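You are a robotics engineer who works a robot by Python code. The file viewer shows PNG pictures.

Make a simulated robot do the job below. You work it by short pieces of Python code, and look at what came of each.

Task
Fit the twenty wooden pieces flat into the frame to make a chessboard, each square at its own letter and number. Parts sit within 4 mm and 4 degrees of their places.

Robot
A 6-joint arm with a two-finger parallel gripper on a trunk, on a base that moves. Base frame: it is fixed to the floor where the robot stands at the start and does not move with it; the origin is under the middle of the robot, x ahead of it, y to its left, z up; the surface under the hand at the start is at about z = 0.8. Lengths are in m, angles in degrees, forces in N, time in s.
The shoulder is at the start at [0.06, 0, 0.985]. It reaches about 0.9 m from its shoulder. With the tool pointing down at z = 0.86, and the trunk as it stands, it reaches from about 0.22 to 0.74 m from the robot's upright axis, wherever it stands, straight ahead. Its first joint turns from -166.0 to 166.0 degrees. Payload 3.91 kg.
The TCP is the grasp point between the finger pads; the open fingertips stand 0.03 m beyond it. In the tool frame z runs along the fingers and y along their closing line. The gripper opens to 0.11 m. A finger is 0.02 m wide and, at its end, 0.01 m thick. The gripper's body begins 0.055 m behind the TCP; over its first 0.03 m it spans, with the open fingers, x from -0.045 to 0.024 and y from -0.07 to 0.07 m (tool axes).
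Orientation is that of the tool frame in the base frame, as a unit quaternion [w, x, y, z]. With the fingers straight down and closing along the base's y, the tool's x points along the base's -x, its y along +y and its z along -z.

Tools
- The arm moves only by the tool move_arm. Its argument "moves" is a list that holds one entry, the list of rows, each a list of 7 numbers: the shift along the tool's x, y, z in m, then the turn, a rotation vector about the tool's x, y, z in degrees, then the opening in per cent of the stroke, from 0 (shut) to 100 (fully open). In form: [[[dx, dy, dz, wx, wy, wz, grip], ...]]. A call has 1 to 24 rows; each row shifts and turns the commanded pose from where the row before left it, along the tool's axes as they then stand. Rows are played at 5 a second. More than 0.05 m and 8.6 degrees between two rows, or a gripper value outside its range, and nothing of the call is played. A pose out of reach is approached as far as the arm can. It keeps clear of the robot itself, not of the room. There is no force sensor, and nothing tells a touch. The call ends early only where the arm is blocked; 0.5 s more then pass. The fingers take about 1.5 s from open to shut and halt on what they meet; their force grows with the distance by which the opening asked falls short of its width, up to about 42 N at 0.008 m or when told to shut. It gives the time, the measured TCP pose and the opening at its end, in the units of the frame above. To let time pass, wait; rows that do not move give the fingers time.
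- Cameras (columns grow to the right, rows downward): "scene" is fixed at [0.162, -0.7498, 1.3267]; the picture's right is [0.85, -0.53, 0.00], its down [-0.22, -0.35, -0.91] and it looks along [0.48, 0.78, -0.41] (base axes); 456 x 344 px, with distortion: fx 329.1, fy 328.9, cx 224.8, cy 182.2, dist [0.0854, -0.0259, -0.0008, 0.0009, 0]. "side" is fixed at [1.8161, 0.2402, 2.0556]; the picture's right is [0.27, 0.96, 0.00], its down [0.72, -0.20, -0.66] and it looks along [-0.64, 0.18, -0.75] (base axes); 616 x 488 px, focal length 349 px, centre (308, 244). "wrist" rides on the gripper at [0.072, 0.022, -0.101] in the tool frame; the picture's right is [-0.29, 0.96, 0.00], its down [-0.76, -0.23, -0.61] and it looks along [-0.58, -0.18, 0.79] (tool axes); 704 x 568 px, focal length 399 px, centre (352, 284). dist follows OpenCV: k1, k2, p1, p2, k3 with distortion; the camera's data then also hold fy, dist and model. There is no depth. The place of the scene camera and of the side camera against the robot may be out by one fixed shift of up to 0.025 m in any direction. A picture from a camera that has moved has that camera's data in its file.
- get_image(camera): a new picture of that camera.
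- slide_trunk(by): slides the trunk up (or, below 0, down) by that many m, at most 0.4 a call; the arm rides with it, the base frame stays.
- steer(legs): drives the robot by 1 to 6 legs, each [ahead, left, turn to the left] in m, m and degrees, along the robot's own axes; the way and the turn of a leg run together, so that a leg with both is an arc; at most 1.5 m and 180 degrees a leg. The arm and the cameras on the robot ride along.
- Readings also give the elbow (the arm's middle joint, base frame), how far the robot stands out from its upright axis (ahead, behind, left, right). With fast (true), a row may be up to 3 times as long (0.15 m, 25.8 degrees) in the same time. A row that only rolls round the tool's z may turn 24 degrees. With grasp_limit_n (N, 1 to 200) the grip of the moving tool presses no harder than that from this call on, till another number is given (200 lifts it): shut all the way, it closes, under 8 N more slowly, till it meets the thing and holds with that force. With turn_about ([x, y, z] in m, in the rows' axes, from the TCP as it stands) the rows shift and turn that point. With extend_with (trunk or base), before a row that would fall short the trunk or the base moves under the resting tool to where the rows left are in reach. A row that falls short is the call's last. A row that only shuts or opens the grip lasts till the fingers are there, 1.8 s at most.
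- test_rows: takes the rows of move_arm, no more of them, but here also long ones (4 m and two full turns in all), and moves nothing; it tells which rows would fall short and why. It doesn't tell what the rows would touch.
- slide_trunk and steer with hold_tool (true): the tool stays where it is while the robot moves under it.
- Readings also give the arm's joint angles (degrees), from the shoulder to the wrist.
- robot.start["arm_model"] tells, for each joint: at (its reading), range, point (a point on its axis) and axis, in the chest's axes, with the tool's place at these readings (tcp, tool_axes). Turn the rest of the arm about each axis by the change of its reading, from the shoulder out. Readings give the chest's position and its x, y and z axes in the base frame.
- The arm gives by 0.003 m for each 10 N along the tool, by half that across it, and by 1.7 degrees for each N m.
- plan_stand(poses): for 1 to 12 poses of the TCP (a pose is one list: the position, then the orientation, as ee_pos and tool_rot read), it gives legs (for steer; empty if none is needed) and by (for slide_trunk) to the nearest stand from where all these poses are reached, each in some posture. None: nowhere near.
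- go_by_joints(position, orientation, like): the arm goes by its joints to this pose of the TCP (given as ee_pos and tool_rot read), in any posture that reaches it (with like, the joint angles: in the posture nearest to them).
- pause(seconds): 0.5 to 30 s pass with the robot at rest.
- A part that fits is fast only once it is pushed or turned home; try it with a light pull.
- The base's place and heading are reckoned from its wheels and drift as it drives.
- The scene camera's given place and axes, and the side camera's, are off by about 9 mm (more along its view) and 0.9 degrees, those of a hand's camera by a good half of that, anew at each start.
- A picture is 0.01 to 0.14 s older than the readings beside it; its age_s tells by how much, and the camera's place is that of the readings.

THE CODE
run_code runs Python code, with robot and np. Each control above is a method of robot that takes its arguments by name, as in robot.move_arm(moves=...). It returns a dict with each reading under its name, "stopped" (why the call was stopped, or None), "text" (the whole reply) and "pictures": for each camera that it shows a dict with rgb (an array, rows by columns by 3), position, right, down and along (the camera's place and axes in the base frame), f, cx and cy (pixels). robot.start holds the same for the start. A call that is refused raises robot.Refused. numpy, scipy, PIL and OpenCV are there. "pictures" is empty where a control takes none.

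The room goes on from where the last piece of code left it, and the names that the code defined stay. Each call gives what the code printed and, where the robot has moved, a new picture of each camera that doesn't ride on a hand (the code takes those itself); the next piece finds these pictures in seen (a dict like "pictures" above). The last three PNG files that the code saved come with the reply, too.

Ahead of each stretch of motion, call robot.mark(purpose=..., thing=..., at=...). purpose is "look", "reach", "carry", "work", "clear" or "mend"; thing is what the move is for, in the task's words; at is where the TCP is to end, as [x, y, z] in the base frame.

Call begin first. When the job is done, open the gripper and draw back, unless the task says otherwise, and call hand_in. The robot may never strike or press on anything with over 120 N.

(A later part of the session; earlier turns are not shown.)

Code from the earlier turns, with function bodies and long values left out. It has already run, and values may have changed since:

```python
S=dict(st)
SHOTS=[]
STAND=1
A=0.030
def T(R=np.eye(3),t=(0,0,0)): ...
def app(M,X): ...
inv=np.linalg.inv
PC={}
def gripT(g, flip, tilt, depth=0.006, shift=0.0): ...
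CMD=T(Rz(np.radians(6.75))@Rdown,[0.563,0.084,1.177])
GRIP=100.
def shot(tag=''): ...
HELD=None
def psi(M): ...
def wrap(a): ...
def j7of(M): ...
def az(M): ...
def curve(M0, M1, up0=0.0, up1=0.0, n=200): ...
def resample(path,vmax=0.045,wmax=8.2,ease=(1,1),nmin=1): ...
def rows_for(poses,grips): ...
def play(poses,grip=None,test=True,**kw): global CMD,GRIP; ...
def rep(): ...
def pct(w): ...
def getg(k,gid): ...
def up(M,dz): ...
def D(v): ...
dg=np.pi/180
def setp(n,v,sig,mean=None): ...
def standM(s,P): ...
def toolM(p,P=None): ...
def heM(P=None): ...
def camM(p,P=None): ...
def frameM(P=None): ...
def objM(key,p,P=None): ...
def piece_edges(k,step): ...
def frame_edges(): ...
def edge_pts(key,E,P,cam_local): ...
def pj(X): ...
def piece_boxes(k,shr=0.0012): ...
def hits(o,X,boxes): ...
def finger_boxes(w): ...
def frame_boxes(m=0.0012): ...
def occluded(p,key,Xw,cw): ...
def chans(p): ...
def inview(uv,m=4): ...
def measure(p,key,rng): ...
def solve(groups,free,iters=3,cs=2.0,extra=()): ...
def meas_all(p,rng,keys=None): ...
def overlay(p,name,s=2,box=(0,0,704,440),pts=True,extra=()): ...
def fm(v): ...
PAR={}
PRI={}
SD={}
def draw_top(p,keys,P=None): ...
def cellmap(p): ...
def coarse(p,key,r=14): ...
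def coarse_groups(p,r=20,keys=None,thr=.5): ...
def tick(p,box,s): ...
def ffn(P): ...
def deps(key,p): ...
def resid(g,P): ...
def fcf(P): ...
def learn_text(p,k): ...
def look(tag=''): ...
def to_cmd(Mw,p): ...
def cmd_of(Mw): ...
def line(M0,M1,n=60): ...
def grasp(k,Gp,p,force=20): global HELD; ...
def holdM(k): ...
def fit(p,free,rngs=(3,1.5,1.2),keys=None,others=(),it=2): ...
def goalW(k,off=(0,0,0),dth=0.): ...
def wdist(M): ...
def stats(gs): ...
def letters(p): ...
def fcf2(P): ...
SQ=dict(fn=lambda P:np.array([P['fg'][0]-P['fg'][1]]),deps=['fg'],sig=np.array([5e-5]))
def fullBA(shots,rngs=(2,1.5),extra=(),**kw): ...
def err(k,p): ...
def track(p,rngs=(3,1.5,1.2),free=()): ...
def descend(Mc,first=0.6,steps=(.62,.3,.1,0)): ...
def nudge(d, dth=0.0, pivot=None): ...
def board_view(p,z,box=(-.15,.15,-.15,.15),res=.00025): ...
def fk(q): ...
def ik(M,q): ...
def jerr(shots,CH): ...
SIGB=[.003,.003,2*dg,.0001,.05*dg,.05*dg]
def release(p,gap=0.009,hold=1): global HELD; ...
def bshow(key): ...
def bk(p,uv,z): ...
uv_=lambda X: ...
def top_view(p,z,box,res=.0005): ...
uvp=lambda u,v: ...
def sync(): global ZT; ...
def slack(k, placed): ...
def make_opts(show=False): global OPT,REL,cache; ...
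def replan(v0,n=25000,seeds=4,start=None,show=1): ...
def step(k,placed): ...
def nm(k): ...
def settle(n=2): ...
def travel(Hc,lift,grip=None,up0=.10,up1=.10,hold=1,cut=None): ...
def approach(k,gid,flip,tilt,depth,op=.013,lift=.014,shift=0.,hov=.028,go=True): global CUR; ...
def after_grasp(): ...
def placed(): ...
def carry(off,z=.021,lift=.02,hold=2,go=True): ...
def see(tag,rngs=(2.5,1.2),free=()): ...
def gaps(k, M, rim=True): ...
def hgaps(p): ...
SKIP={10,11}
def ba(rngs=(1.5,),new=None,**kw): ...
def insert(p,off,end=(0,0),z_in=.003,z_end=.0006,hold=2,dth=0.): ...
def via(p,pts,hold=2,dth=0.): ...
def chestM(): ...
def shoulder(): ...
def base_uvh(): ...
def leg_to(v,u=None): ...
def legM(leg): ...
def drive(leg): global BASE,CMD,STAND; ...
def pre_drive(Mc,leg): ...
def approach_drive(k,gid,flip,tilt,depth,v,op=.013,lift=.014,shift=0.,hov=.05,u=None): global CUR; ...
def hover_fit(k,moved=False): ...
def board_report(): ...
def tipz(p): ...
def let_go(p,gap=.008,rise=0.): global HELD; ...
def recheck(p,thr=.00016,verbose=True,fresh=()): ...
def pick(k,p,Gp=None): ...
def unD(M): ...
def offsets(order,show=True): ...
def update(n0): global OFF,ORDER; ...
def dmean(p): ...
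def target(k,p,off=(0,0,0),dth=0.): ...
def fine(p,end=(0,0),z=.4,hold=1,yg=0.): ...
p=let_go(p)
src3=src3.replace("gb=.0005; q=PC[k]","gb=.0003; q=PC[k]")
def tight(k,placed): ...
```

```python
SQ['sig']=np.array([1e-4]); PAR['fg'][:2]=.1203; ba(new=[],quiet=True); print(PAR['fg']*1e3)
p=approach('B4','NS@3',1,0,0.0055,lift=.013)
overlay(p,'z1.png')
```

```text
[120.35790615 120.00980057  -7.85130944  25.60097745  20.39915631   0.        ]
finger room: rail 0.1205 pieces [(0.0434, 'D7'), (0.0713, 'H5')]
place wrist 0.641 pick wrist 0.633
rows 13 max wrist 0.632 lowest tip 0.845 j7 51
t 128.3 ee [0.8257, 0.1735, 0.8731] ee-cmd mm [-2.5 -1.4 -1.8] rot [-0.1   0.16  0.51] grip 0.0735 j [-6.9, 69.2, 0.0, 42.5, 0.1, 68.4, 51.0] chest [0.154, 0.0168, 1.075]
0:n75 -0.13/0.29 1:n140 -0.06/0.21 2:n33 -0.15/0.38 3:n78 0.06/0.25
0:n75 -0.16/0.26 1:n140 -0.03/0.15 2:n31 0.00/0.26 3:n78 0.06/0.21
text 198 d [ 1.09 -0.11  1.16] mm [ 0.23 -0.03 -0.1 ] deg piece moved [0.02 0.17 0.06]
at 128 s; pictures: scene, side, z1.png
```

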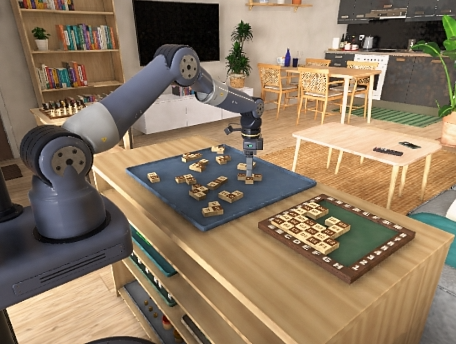

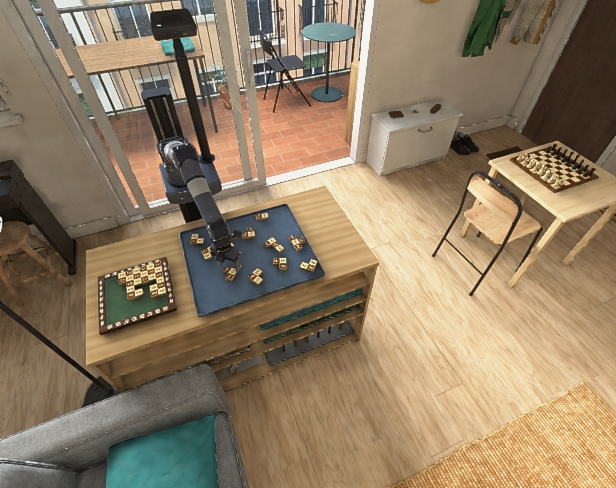

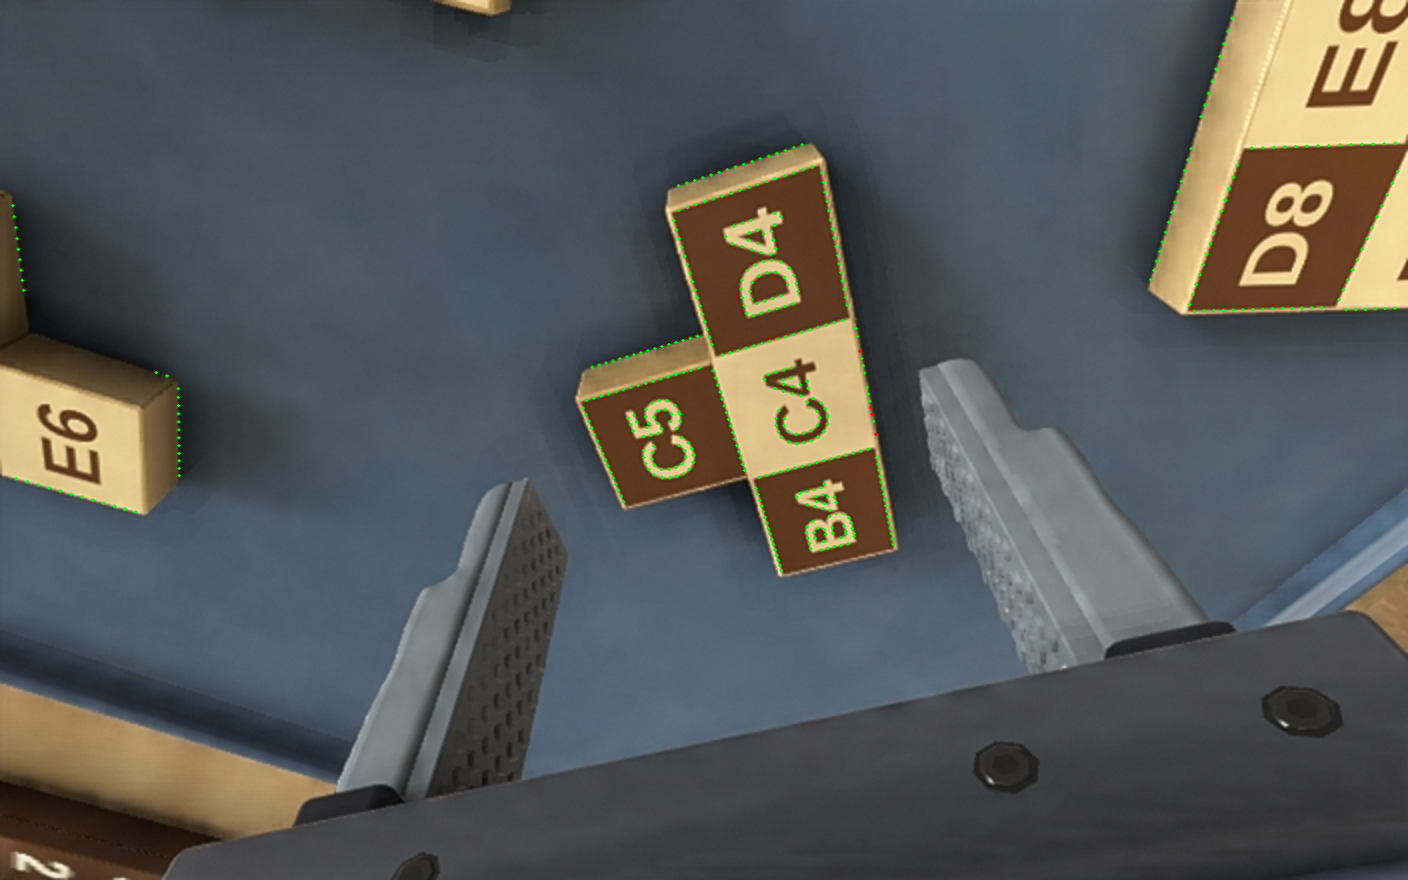

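```python
def to_cmd(Mw,p): return inv(standM(p['stand'],PAR))@Mw@inv(D(PAR['d%d'%p['id']]*.55))
def tiltM(k,piv,rx=0.,ry=0.):
    # piv: bottom point in board cells (file, rank edges); rx>0 lifts the north, ry>0 lifts the east
    c=np.r_[np.array(piv)*A-PC[k]['cen'],-PAR['geo'][3]]
    return T(t=c)@D([0,0,0,rx*dg,-ry*dg,0])@T(t=-c)
def tgt(k,p,x,piv=(0,0)):
    x=list(x)+[0,0]; Mw=goalW(k,np.array(x[:3])*1e-3)@tiltM(k,piv,x[3],x[4])
    return inv(standM(STAND,PAR))@Mw@inv(holdM(k))@inv(D(dmean(p) if p else np.zeros(6)))
def perr(p,piv):
    k=HELD; c=np.r_[np.array(piv)*A-PC[k]['cen'],-PAR['geo'][3]]; E=inv(goalW(k))@objM(PC[k]['key'],p)
    return 'pivot off %s mm, turn %s deg'%(((app(E,c)-c)*1e3).round(2),np.degrees(unD(E)[3:]).round(2))
def carry_t(x,piv,lift=.02,hold=1):
    k=HELD; Hc=tgt(k,None,x,piv); poses,gs=travel(Hc,lift,None,up0=.07,up1=.09,hold=hold)
    robot.mark(purpose='carry',thing=nm(k),at=cmd_of(goalW(k)@inv(holdM(k)))[:3,3].tolist())
    play(poses,gs); rep(); p=see('over '+k,(4,2,1.2)); recheck(p); print(perr(p,piv),hgaps(p),tipz(p)); return p
def via_t(p,pts,piv,hold=1):
    poses=[tgt(HELD,p,x,piv) for x in pts]; play(poses+[poses[-1]]*hold); q=see('in '+HELD); recheck(q); print(perr(q,piv),hgaps(q),'tip',tipz(q)); return q
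k='B4'; p=pick(k,p); piv=(2.5,3.01)
p=carry_t((0,1.8,19,6,0),piv)
overlay(p,'z1.png')
```

```text
correction in tool axes [-0.52  0.21 27.37] mm [-0.13  0.02 -0.  ] deg
0:n53 -0.13/0.21 1:n129 -0.03/0.12 2:n5 0.23/0.34 3:n41 -0.02/0.10 4:n198 0.03/0.15
grip 0.0589 hold [0.62 0.02 0.43] mm [-0.03  0.12  0.17] deg d [ 0.04 -0.35  0.64] mm [ 0.08 -0.04 -0.18] deg
rows 22 max wrist 0.633 lowest tip 0.844 j7 -115
t 136.3 ee [0.8171, -0.1807, 0.8743] ee-cmd mm [-1.4 -2.8  0.4] rot [-0.17  0.11  0.01] grip 0.0589 j [26.2, 67.2, 0.0, 46.8, 2.7, 60.4, -116.9] chest [0.1533, 0.0176, 1.0749]
0:n222 -0.02/0.16 1:n286 0.03/0.18 4:n834 -0.01/0.22 11:n48 0.21/0.31 12:n41 -0.10/0.17 L:n4 1.22
  ERR [ 0.94 -0.76 21.01] mm [ 5.92 -0.12 -0.25] deg | d [0.99 0.77 0.15] mm [-0.1   0.13  0.24] deg | hold [ 0.54 -0.05  0.43] mm [0.   0.12 0.17] deg
pivot off [ 0.88  0.91 18.8 ] mm, turn [ 5.92 -0.12 -0.25] deg {'E:D5': -0.11, 'N:A5': -0.31, 'N:D5': 0.59, 'S:B2': 1.91, 'S:C3': 1.23, 'W:A3': 2.03, 'W:A5': 2.17} 11.79
at 136 s; pictures: scene, side, z1.png
```

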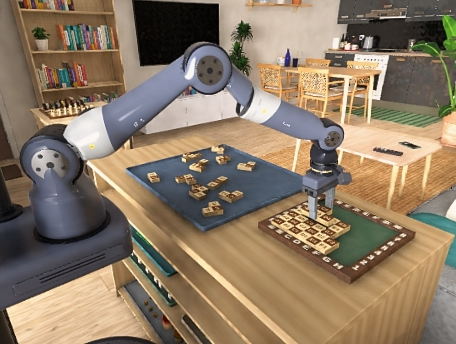

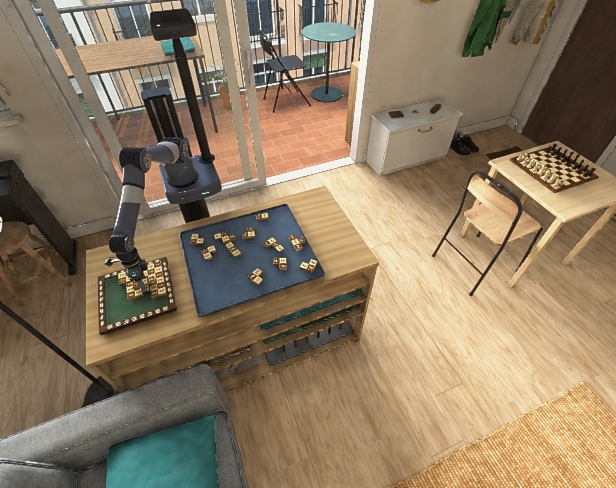

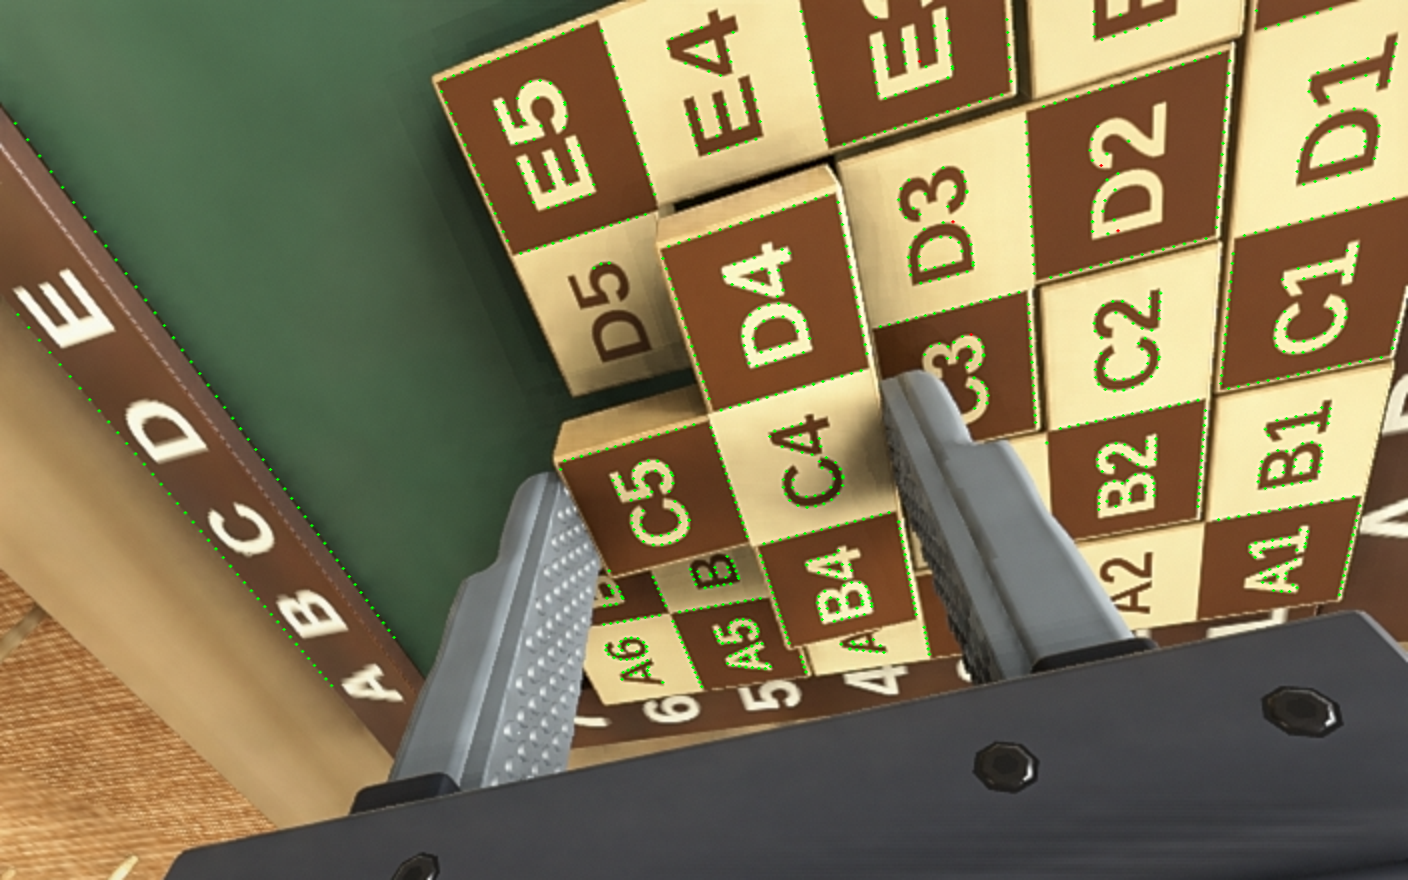

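```python
ba(new=SHOTS[57:],quiet=True); print(perr(p,piv),PAR['fg']*1e3)
p=via_t(p,[(0,1.8,16,6,0),(0,1.7,13.7,6,0),(0,.5,13.4,6,0),(0,-1.0,13.4,6,0)],piv)
```

```text
pivot off [ 0.9   0.97 18.8 ] mm, turn [ 5.9  -0.1  -0.24] deg [120.37710452 119.99282666  -7.83948213  25.59886675  20.40064721   0.        ]
0:n215 -0.01/0.15 1:n278 0.02/0.17 4:n804 0.00/0.24 11:n47 0.31/0.45 12:n38 -0.02/0.09 L:n3 0.07
  ERR [ 0.1  -1.93 15.28] mm [5.89 0.03 0.3 ] deg | d [ 0.84 -0.29  0.52] mm [-0.23  0.06 -0.12] deg | hold [ 0.52 -0.05  0.38] mm [0.03 0.16 0.17] deg
moved C3 by 0.31 mm: bC3_42 x -0.46 y 0.18 th -0.18 z -0.00 tilt 0.02 0.05 -> bC3_60 x -0.49 y -0.12 th -0.22 z 0.02 tilt 0.04 0.05
pivot off [ 0.2  -0.29 13.11] mm, turn [ 5.91 -0.01  0.29] deg {'E:D5': 0.85, 'N:A5': 1.11, 'N:D5': 1.53, 'S:B2': 0.41, 'S:C3': 0.26, 'W:A3': 1.16, 'W:A5': 1.0} tip 6.18
at 138 s; pictures: scene, side
```

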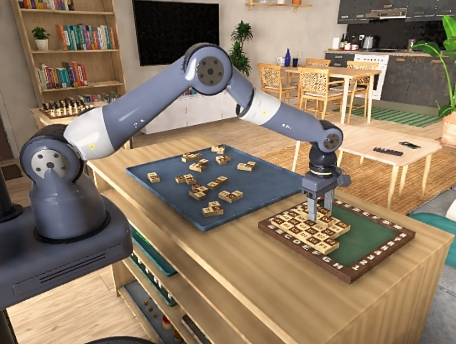

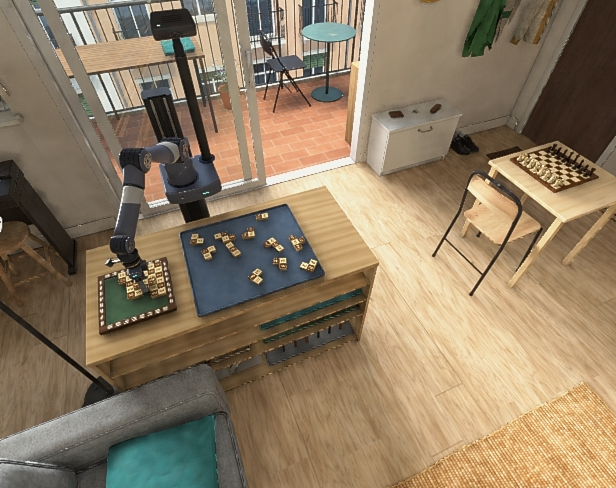

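```python
p=via_t(p,[(0,-.5,13.1,4,0),(0,-.5,12.6,1.8,0),(0,-.45,11.5,0,0),(0,-.35,8.5,0,0),(0,-.25,6.4,0,0)],piv)
```

```text
0:n211 -0.07/0.17 1:n240 -0.02/0.21 4:n815 0.01/0.27 11:n36 0.16/0.24 12:n30 -0.09/0.13 L:n2 0.13
  ERR [-0.24  0.01  6.29] mm [ 0.13  0.2  -0.25] deg | d [ 0.6  -0.1   0.44] mm [ 0.02 -0.17  0.22] deg | hold [ 0.57 -0.07  0.45] mm [-0.02  0.1   0.17] deg
moved C3 by 0.63 mm: bC3_60 x -0.51 y -0.16 th -0.22 z 0.03 tilt 0.01 0.00 -> bC3_61 x -0.46 y -0.79 th -0.23 z 0.01 tilt 0.03 0.00
moved B2 by 0.45 mm: bB2_54 x -0.33 y -0.32 th 0.03 z -0.01 tilt -0.01 -0.04 -> bB2_61 x -0.37 y -0.76 th 0.00 z -0.01 tilt -0.01 -0.03
pivot off [-0.36  0.    6.3 ] mm, turn [ 0.12  0.19 -0.23] deg {'E:D5': 1.12, 'N:A5': 0.48, 'N:D5': 1.33, 'S:B2': 1.46, 'S:C3': 1.35, 'W:A3': 0.81, 'W:A5': 0.95} tip 0.3
at 139 s; pictures: scene, side
```

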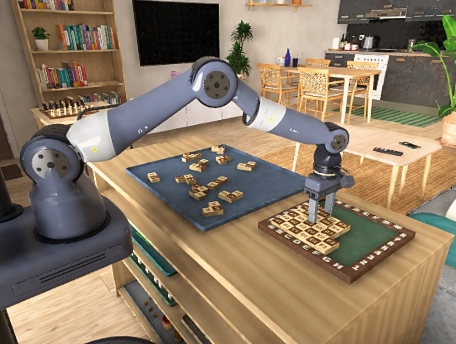

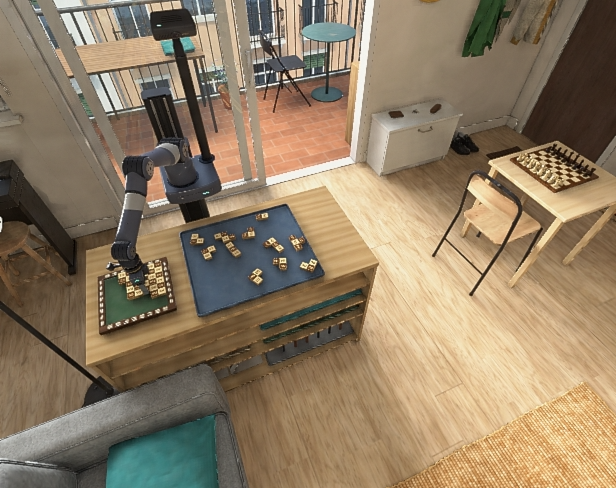

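```python
def let_go(p,gap=.008,rise=0.,shift=(0,0)):
    global HELD
    k=HELD; e=err(k,p)
    robot.mark(purpose='clear',thing=nm(k),at=up(CMD,.04)[:3,3].tolist())
    M=nudge([shift[0]*1e-3,shift[1]*1e-3,rise]); g=pct(S['grip_width']+0.001+gap); pre=bool(rise or any(shift))
    play([M]*(3 if pre else 2),[GRIP,g,g] if pre else g)
    key='b'+k+str(len(SHOTS)); setp(key,[e[0]+shift[0]*1e-3,e[1]+shift[1]*1e-3,e[5],0,0,0],SIGB); PC[k]['key']=key; PC[k]['state']='board'; HELD=None
    drop=e[2]>.003
    if drop: PRI[key][1][3:]=[.002,2*dg,2*dg]
    q=see('released '+k,(5,3,1.5,1.2) if drop else (3,1.5,1.2),free=[key]); recheck(q,fresh=[key]); print(bshow(key),gaps(k,inv(frameM())@objM(key,None)))
    if drop and abs(PAR[key][3])<.0005 and np.abs(PAR[key][4:]).max()<.6*dg:
        PRI[key][1][3:]=SIGB[3:]; PAR[key][3:]=0; track(q,(1.2,),[key]); print('flat:',bshow(key))
    return q
p=let_go(p,.006,rise=.0005,shift=(0,-.5)); overlay(p,'z1.png',pts=False)
```

```text
0:n232 -0.04/0.13 1:n271 0.04/0.17 4:n835 -0.01/0.22 11:n36 0.26/0.38 12:n29 -0.05/0.13 L:n1 0.07
  d [0.29 0.47 0.69] mm [-0.01 -0.19  0.2 ] deg
bB462 x -0.44 y 0.70 th 0.53 z 0.14 tilt -0.16 -0.14 {'E:D5': 1.24, 'N:A5': 0.06, 'N:D5': 0.21, 'S:B2': 1.64, 'S:C3': 1.84, 'W:A3': 0.65, 'W:A5': 0.35}
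flat: bB462 x -0.50 y 0.71 th 0.52 z 0.02 tilt -0.01 -0.00
at 140 s; pictures: scene, side, z1.png
```

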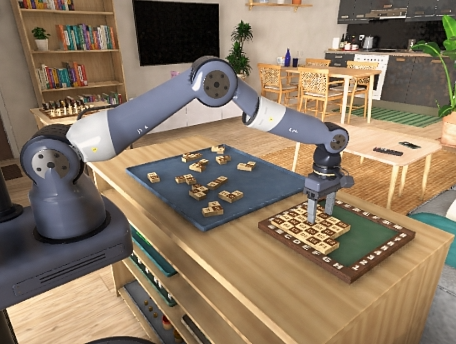

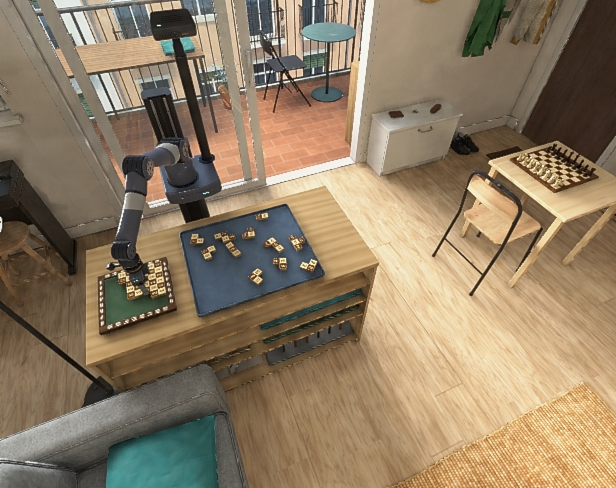

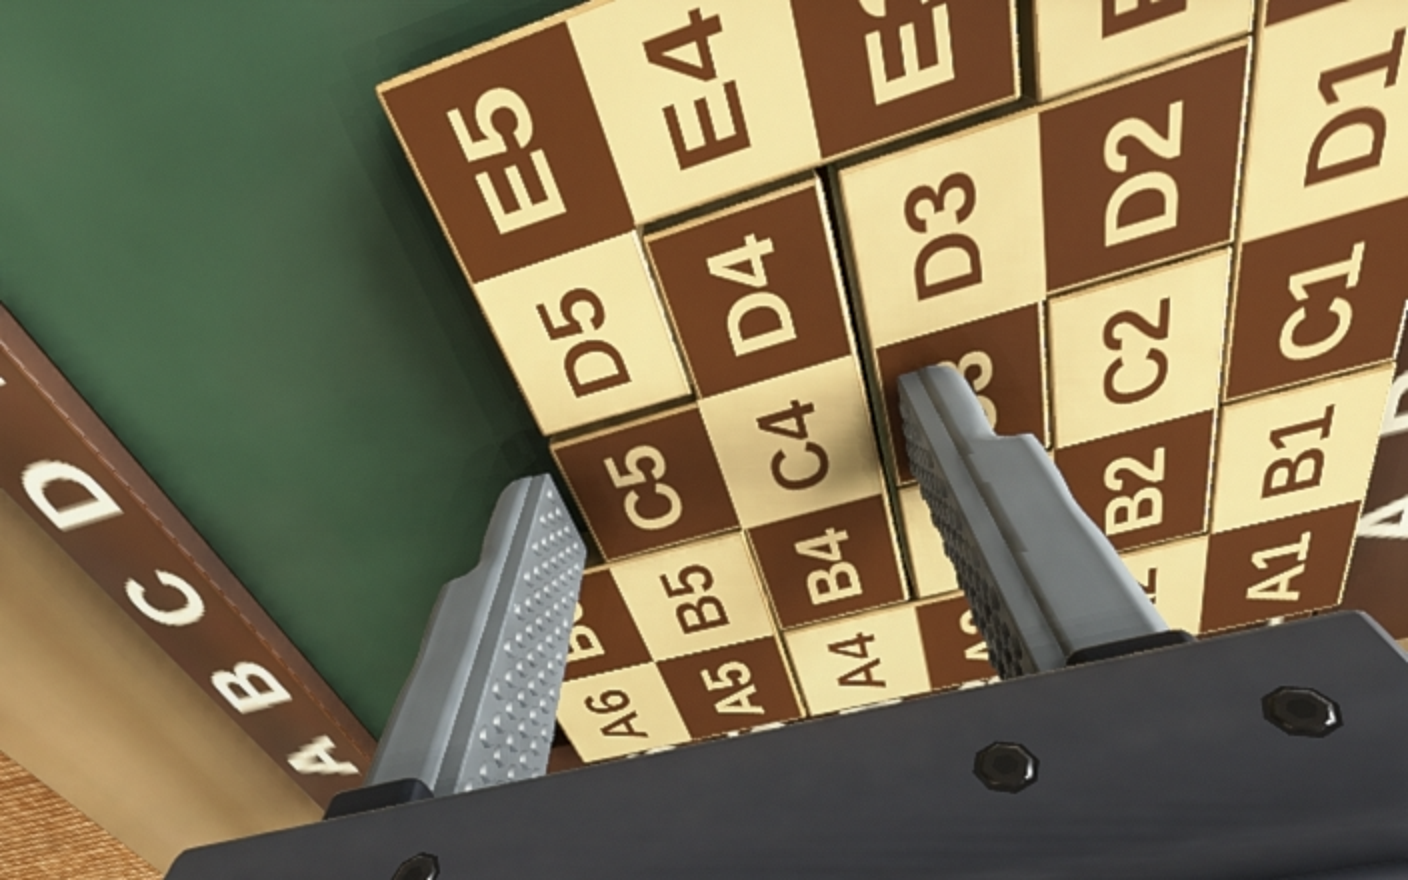

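```python
def goal_check(k,gid,flip,tilts,v=None):
    for t in tilts:
        Gp=gripT(getg(k,gid),flip,t); a=cmd_of(objM('t'+k,None)@Gp); b=cmd_of(goalW(k,(0,0,.02))@Gp)
        print(k,gid,flip,t,'pick %.3f j7 %d'%(wdist(a),np.degrees(j7of(a))),'place %.3f j7 %d'%(wdist(b),np.degrees(j7of(b))))
goal_check('A7','EW@7',1,(0,4,6,8)); print(np.round(base_uvh(),4))
ba(new=SHOTS[60:],quiet=True); board_report()
```

```text
A7 EW@7 1 0 pick 0.609 j7 -79 place 0.689 j7 -17
A7 EW@7 1 4 pick 0.607 j7 -81 place 0.673 j7 -18
A7 EW@7 1 6 pick 0.605 j7 -82 place 0.665 j7 -18
A7 EW@7 1 8 pick 0.604 j7 -82 place 0.657 j7 -18
[ 0.1539 -0.0053  0.0069]
bA125 x -0.47 y -0.54 th -0.11 z -0.04 tilt 0.01 -0.01 {'E:B2': 0.63, 'E:C1': 0.49, 'N:A3': 1.04, 'N:B2': 0.36, 'S:rim': 0.06, 'W:rim': 0.15}
bC119 x -0.53 y -0.34 th -0.34 z 0.01 tilt -0.03 0.04 {'E:F1': -0.03, 'N:B2': -0.1, 'N:C3': 0.04, 'N:F1': 0.52, 'S:rim': 0.06, 'W:A1': 0.49}
bA356 x -0.56 y -0.08 th -0.11 z -0.04 tilt -0.01 -0.00 {'E:B2': 0.79, 'E:B4': 0.54, 'N:A5': 0.78, 'S:A1': 1.04, 'W:rim': 0.06}
bB2_61 x -0.37 y -0.79 th -0.00 z 0.01 tilt 0.01 0.00 {'E:C3': 0.39, 'N:B4': 1.7, 'N:C3': 0.57, 'S:A1': 0.36, 'S:C1': -0.1, 'W:A1': 0.63, 'W:A3': 0.79}
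bC3_61 x -0.46 y -0.85 th -0.20 z 0.02 tilt 0.03 -0.00 {'E:D5': 1.42, 'E:F1': 0.1, 'N:B4': 1.9, 'S:B2': 0.57, 'S:C1': 0.04, 'W:B2': 0.39}
bB462 x -0.50 y 0.72 th 0.52 z 0.02 tilt -0.01 -0.01 {'E:D5': 1.35, 'N:A5': 0.01, 'N:D5': 0.19, 'S:B2': 1.7, 'S:C3': 1.9, 'W:A3': 0.54, 'W:A5': 0.25}
bA513 x -0.49 y 0.06 th -0.17 z -0.03 tilt 0.03 -0.01 {'E:B4': 0.26, 'S:A3': 0.78, 'S:B4': 0.01, 'W:rim': 0.1}
bF143 x -1.06 y -0.65 th -0.21 z 0.05 tilt -0.00 0.01 {'N:D5': 1.83, 'S:C1': 0.52, 'S:rim': -0.06, 'W:C1': -0.03, 'W:C3': 0.1}
bD550 x 0.43 y 0.72 th 0.05 z -0.02 tilt -0.02 0.02 {'S:B4': 0.18, 'S:F1': 1.84, 'W:B4': 1.34, 'W:C3': 1.42}
at 140 s; pictures: none, as the robot has not moved
```

```python
p=approach('A7','EW@7',1,4,0.0063,lift=.008)
overlay(p,'z1.png')
```

```text
finger room: rail 0.1603 pieces [(0.0459, 'F3'), (0.0624, 'G5')]
place wrist 0.673 pick wrist 0.607
rows 18 max wrist 0.639 lowest tip 0.845 j7 -81
t 144.5 ee [0.7178, 0.3592, 0.8754] ee-cmd mm [-3.3 -1.7  0.4] rot [-0.31  0.04  0.2 ] grip 0.0433 j [-25.5, 64.9, 0.0, 51.5, 4.1, 63.1, -83.2] chest [0.1518, 0.0194, 1.0754]
0:n86 0.06/0.27 1:n118 0.02/0.14 2:n48 -0.11/0.37 3:n112 0.08/0.22
0:n86 0.03/0.17 1:n119 0.03/0.17 2:n47 -0.07/0.31 3:n112 0.11/0.26
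text 112 d [-0.56 -0.64  0.49] mm [-0.15  0.25  0.19] deg piece moved [ 0.11 -0.   -0.05]
at 145 s; pictures: scene, side, z1.png
```

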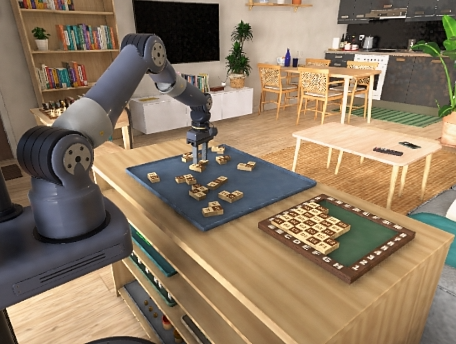

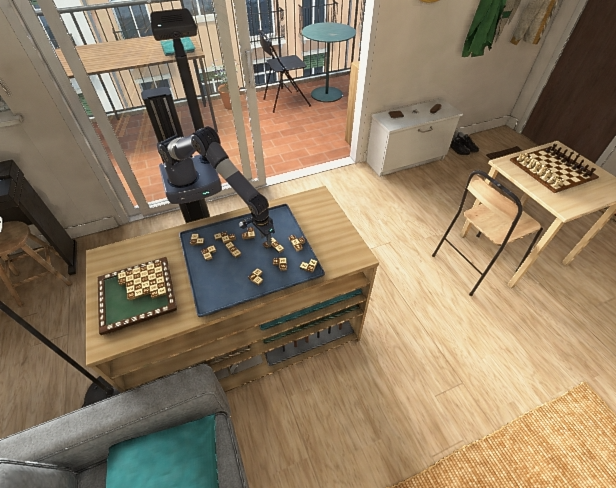

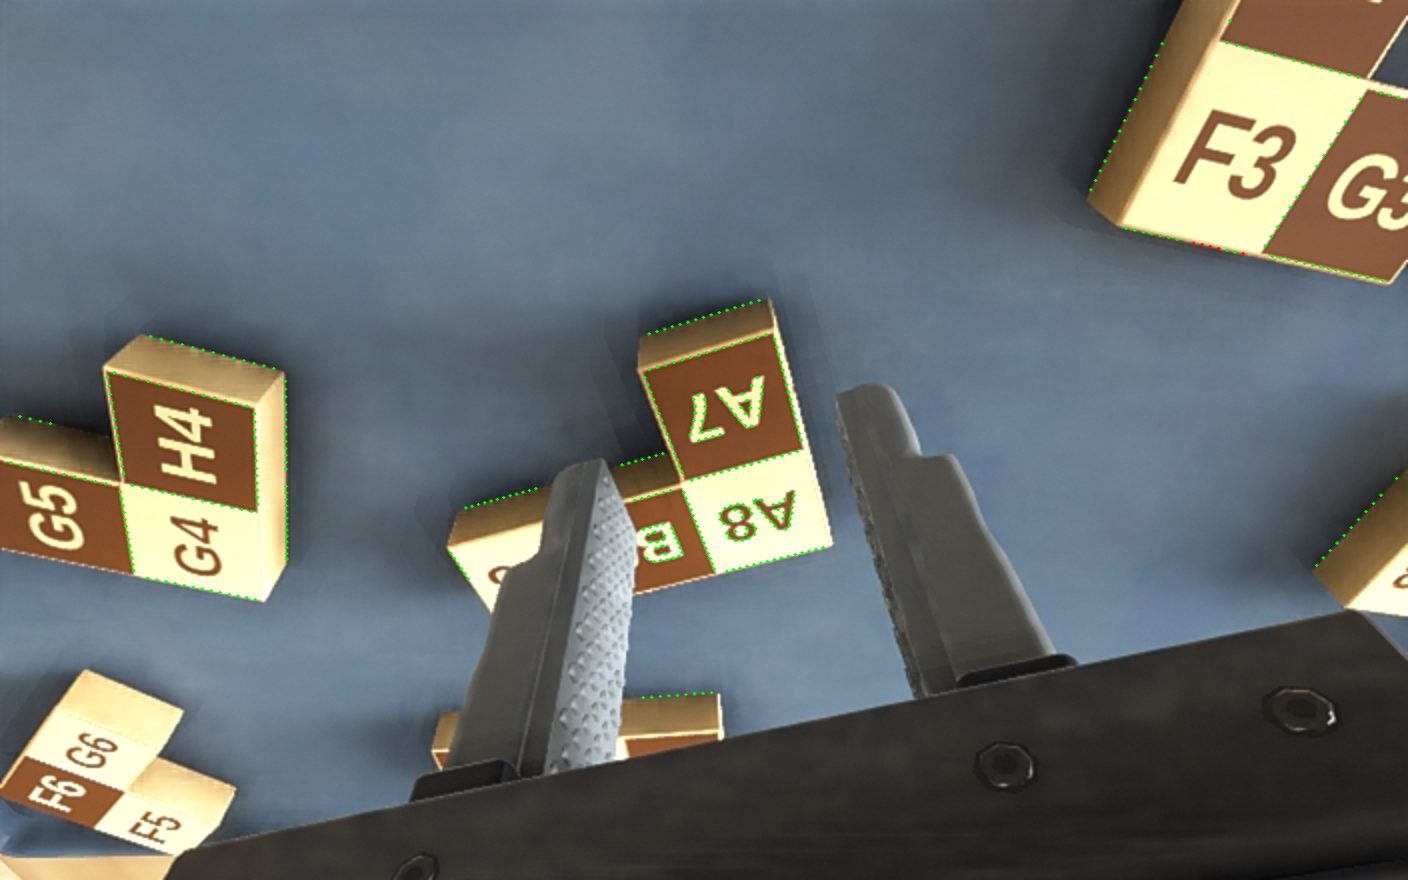

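```python
xy=bk(p,np.array([[57,793],[157,830],[92,750]])/2-.5,PAR['zt'][0])[:,:2]
q=PC['F6']; a=(np.array(q['cells'])+.5)*A-q['cen']; b=xy-xy.mean(0); th=np.arctan2((a[:,0]*b[:,1]-a[:,1]*b[:,0]).sum(),(a*b).sum())
print('F6 was',PAR['tF6'],'now',xy.mean(0),th); setp('tF6',[*xy.mean(0),th],[.01,.01,.2])
for rng in(3,2,1.2): g=measure(p,'tF6',rng); solve([g],['tF6'],3)
print(PAR['tF6'],stats([g])); meas_all(p,1.2)
k='A7'; p=pick(k,p); piv=(0,6)
p=carry_t((1.6,1.6,19.5),piv)
overlay(p,'z1.png')
```

```text
F6 was [ 0.893       0.52806667 -2.24264989] now [0.89637733 0.51847517] -2.2538711343778712
[ 0.89629509  0.5185664  -2.23509626] 0:n18 0.03/0.08 1:n5 -0.00/0.08 2:n12 -0.11/0.16 3:n18 -0.25/0.37
correction in tool axes [ 2.29  0.28 27.66] mm [ 0.09 -0.14 -0.06] deg
0:n73 0.01/0.16 1:n72 -0.01/0.13 2:n51 0.02/0.20 3:n72 -0.02/0.14 4:n85 -0.07/0.17
grip 0.0284 hold [-0.18  0.51  0.47] mm [ 0.04 -0.37  0.09] deg d [ 0.61 -0.59  0.81] mm [-0.37 -0.    0.3 ] deg
rows 19 max wrist 0.675 lowest tip 0.842 j7 -18
t 151.6 ee [0.8884, -0.1143, 0.8715] ee-cmd mm [ 0.2 -2.  -0.2] rot [-0.06  0.18  0.18] grip 0.0284 j [18.8, 79.2, 0.0, 22.1, 1.6, 75.2, -19.0] chest [0.1542, 0.0175, 1.0746]
0:n146 -0.01/0.14 1:n169 0.02/0.15 4:n431 -0.05/0.25 11:n44 0.34/0.54 12:n64 -0.31/0.45 L:n4 1.35
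  ERR [ 2.02  0.9  18.83] mm [-0.03  0.29  0.06] deg | d [ 0.49 -0.47  0.64] mm [-0.    0.19  0.02] deg | hold [-0.22  0.33  0.56] mm [ 0.2  -0.08  0.17] deg
pivot off [ 1.98  0.85 19.04] mm, turn [-0.03  0.29  0.06] deg {'N:rim': -0.26, 'S:A5': 1.31, 'W:rim': 2.6} 12.09
at 152 s; pictures: scene, side, z1.png
```

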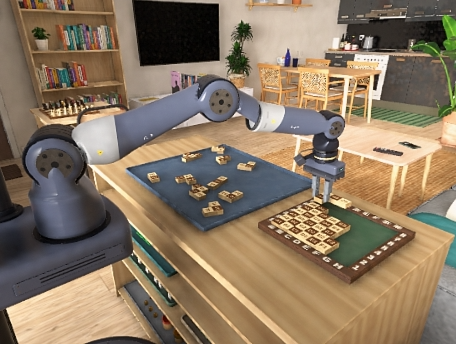

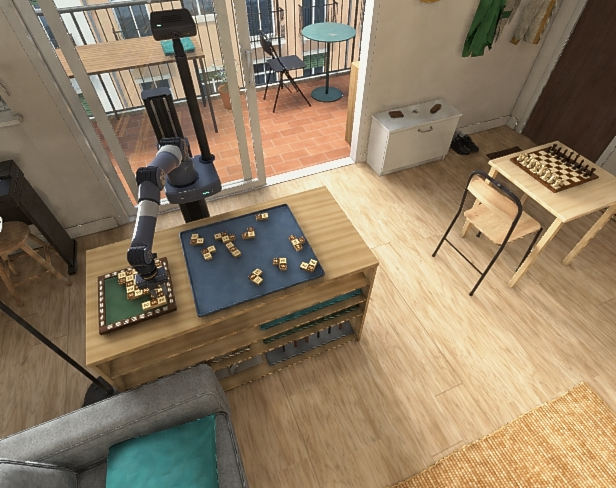

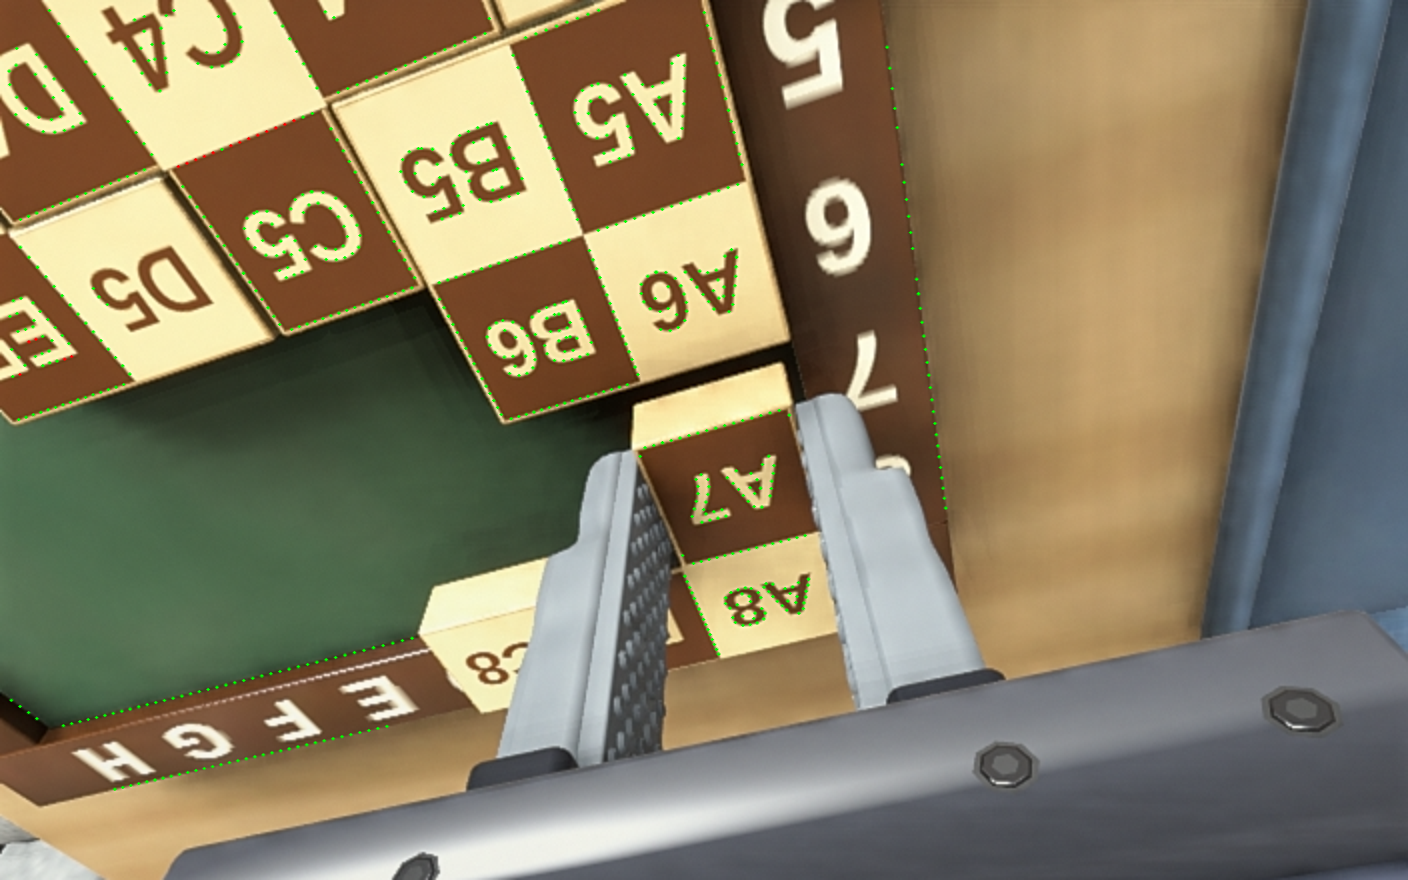

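```python
ba(new=SHOTS[63:],quiet=True); print(PAR['fg']*1e3)
p=via_t(p,[(1.5,1.6,15.5),(1.5,1.4,11.5),(1.4,-.6,10.3)],piv)
if hgaps(p)['N:rim']>.45 and hgaps(p)['W:rim']>.8:
    p=via_t(p,[(1.3,-.6,8),(1.2,-.6,5),(.4,0,2),(-.75,.7,.8)],piv)
```

```text
[120.37381471 119.99132883  -7.83207244  25.60476662  20.38285895   0.        ]
0:n145 -0.05/0.21 1:n172 -0.15/0.29 4:n417 -0.04/0.28 11:n44 0.49/0.75 12:n78 -0.23/0.47 L:n4 0.55
  ERR [ 1.11 -0.47 10.82] mm [-0.11  0.36 -0.11] deg | d [-0.02 -0.07 -0.2 ] mm [-0.17  0.31  0.17] deg | hold [-0.21  0.32  0.55] mm [ 0.18 -0.08  0.16] deg
pivot off [ 0.95 -0.43 11.13] mm, turn [-0.11  0.36 -0.11] deg {'N:rim': 1.11, 'S:A5': 0.01, 'W:rim': 1.62} tip 4.13
0:n134 -0.06/0.35 1:n144 -0.21/0.31 4:n388 -0.05/0.30 11:n42 0.59/0.87 12:n77 0.03/0.59 L:n4 1.06
  ERR [-0.32  1.07  0.96] mm [ 0.12  0.04 -0.3 ] deg | d [-0.27 -0.5  -0.  ] mm [-0.13  0.1   0.4 ] deg | hold [-0.2   0.32  0.54] mm [ 0.17 -0.08  0.16] deg
pivot off [-0.53  1.3   0.91] mm, turn [ 0.12  0.04 -0.3 ] deg {'N:rim': -0.62, 'S:A5': 1.66, 'W:rim': 0.15} tip -5.85
at 154 s; pictures: scene, side
```

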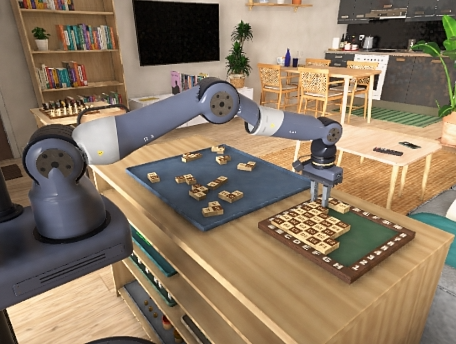

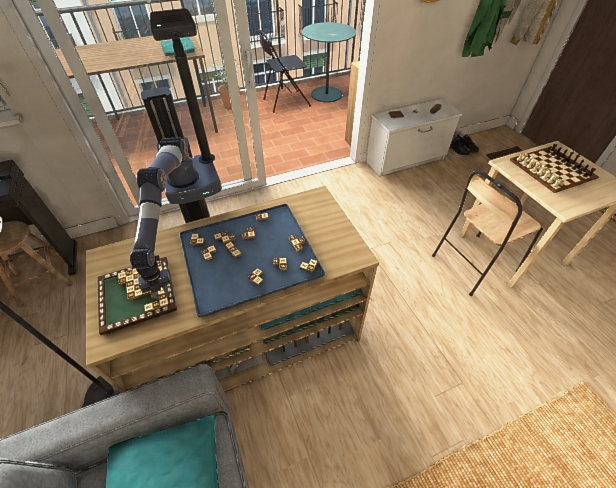

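```python
_recheck=recheck
def recheck(p,thr=.00015,verbose=True,fresh=()):
    moved=_recheck(p,verbose=verbose,fresh=fresh); d='d%d'%p['id']
    cand=[g['key'] for g in p['g'] if g['key'][0]=='b' and g['key'] not in moved and len(g['E'])>=15]
    if not cand or not p['L']: return moved
    sv={c:(PAR[c].copy(),PRI[c],SD.get(c)) for c in cand}; d0=PAR[d].copy()
    for c in cand: PRI[c]=(PAR[c].copy(),np.array([.0004,.0004,.4*dg,2e-5,.01*dg,.01*dg]))
    track(p,(2.5,1.5),moved+cand); res={}
    for c in cand:
        g=[g for g in p['g'] if g['key']==c]; v=PAR[c].copy(); sd=SD[c]; PAR[c],PRI[c],SD[c]=sv[c]
        if not g: continue
        X=edge_pts(c,g[0]['E'],PAR,None)[:,:2]; dv=v-PAR[c]; mv=np.sqrt(np.mean((dv[0]-dv[2]*X[:,1])**2+(dv[1]+dv[2]*X[:,0])**2))
        if mv>thr+.8*np.hypot(*sd[:2]): res[c]=(v,mv)
    for c,(v,mv) in res.items():
        k=c[1:3]; nk='b'+k+'_%dj'%p['id']; setp(nk,v,[.001,.001,1*dg]+SIGB[3:],mean=np.r_[PAR[c][:3],0,0,0]); PC[k]['key']=nk; p['keys']=[nk if x==c else x for x in p['keys']]; moved.append(nk)
    if not res: PAR[d]=d0
    s=track(p,(1.5,1.2),moved)
    for c,(v,mv) in res.items():
        if verbose: print('joint: moved %.2f mm:'%(mv*1e3),bshow(c),'->',bshow(PC[c[1:3]]['key']))
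    if res and verbose: print(s)
    return moved
SKIP.add(p['id']-1)
recheck(p); print(perr(p,piv),hgaps(p)); overlay(p,'z1.png')
```

```text
joint: moved 0.27 mm: bB462 x -0.52 y 0.72 th 0.52 z -0.02 tilt -0.01 -0.00 -> bB4_67j x -0.49 y 0.41 th 0.71 z 0.02 tilt 0.00 -0.00
joint: moved 0.63 mm: bA513 x -0.48 y 0.07 th -0.18 z -0.03 tilt 0.03 -0.01 -> bA5_67j x -0.40 y -0.60 th 0.28 z -0.03 tilt 0.00 -0.01
0:n134 -0.02/0.10 1:n144 0.01/0.13 4:n388 -0.04/0.24 11:n42 0.33/0.48 12:n75 -0.16/0.25 L:n4 0.07
pivot off [-0.55  0.64  0.69] mm, turn [ 0.26  0.   -0.02] deg {'N:rim': 0.03, 'S:A5': 1.83, 'W:rim': 0.12}
at 154 s; pictures: z1.png
```

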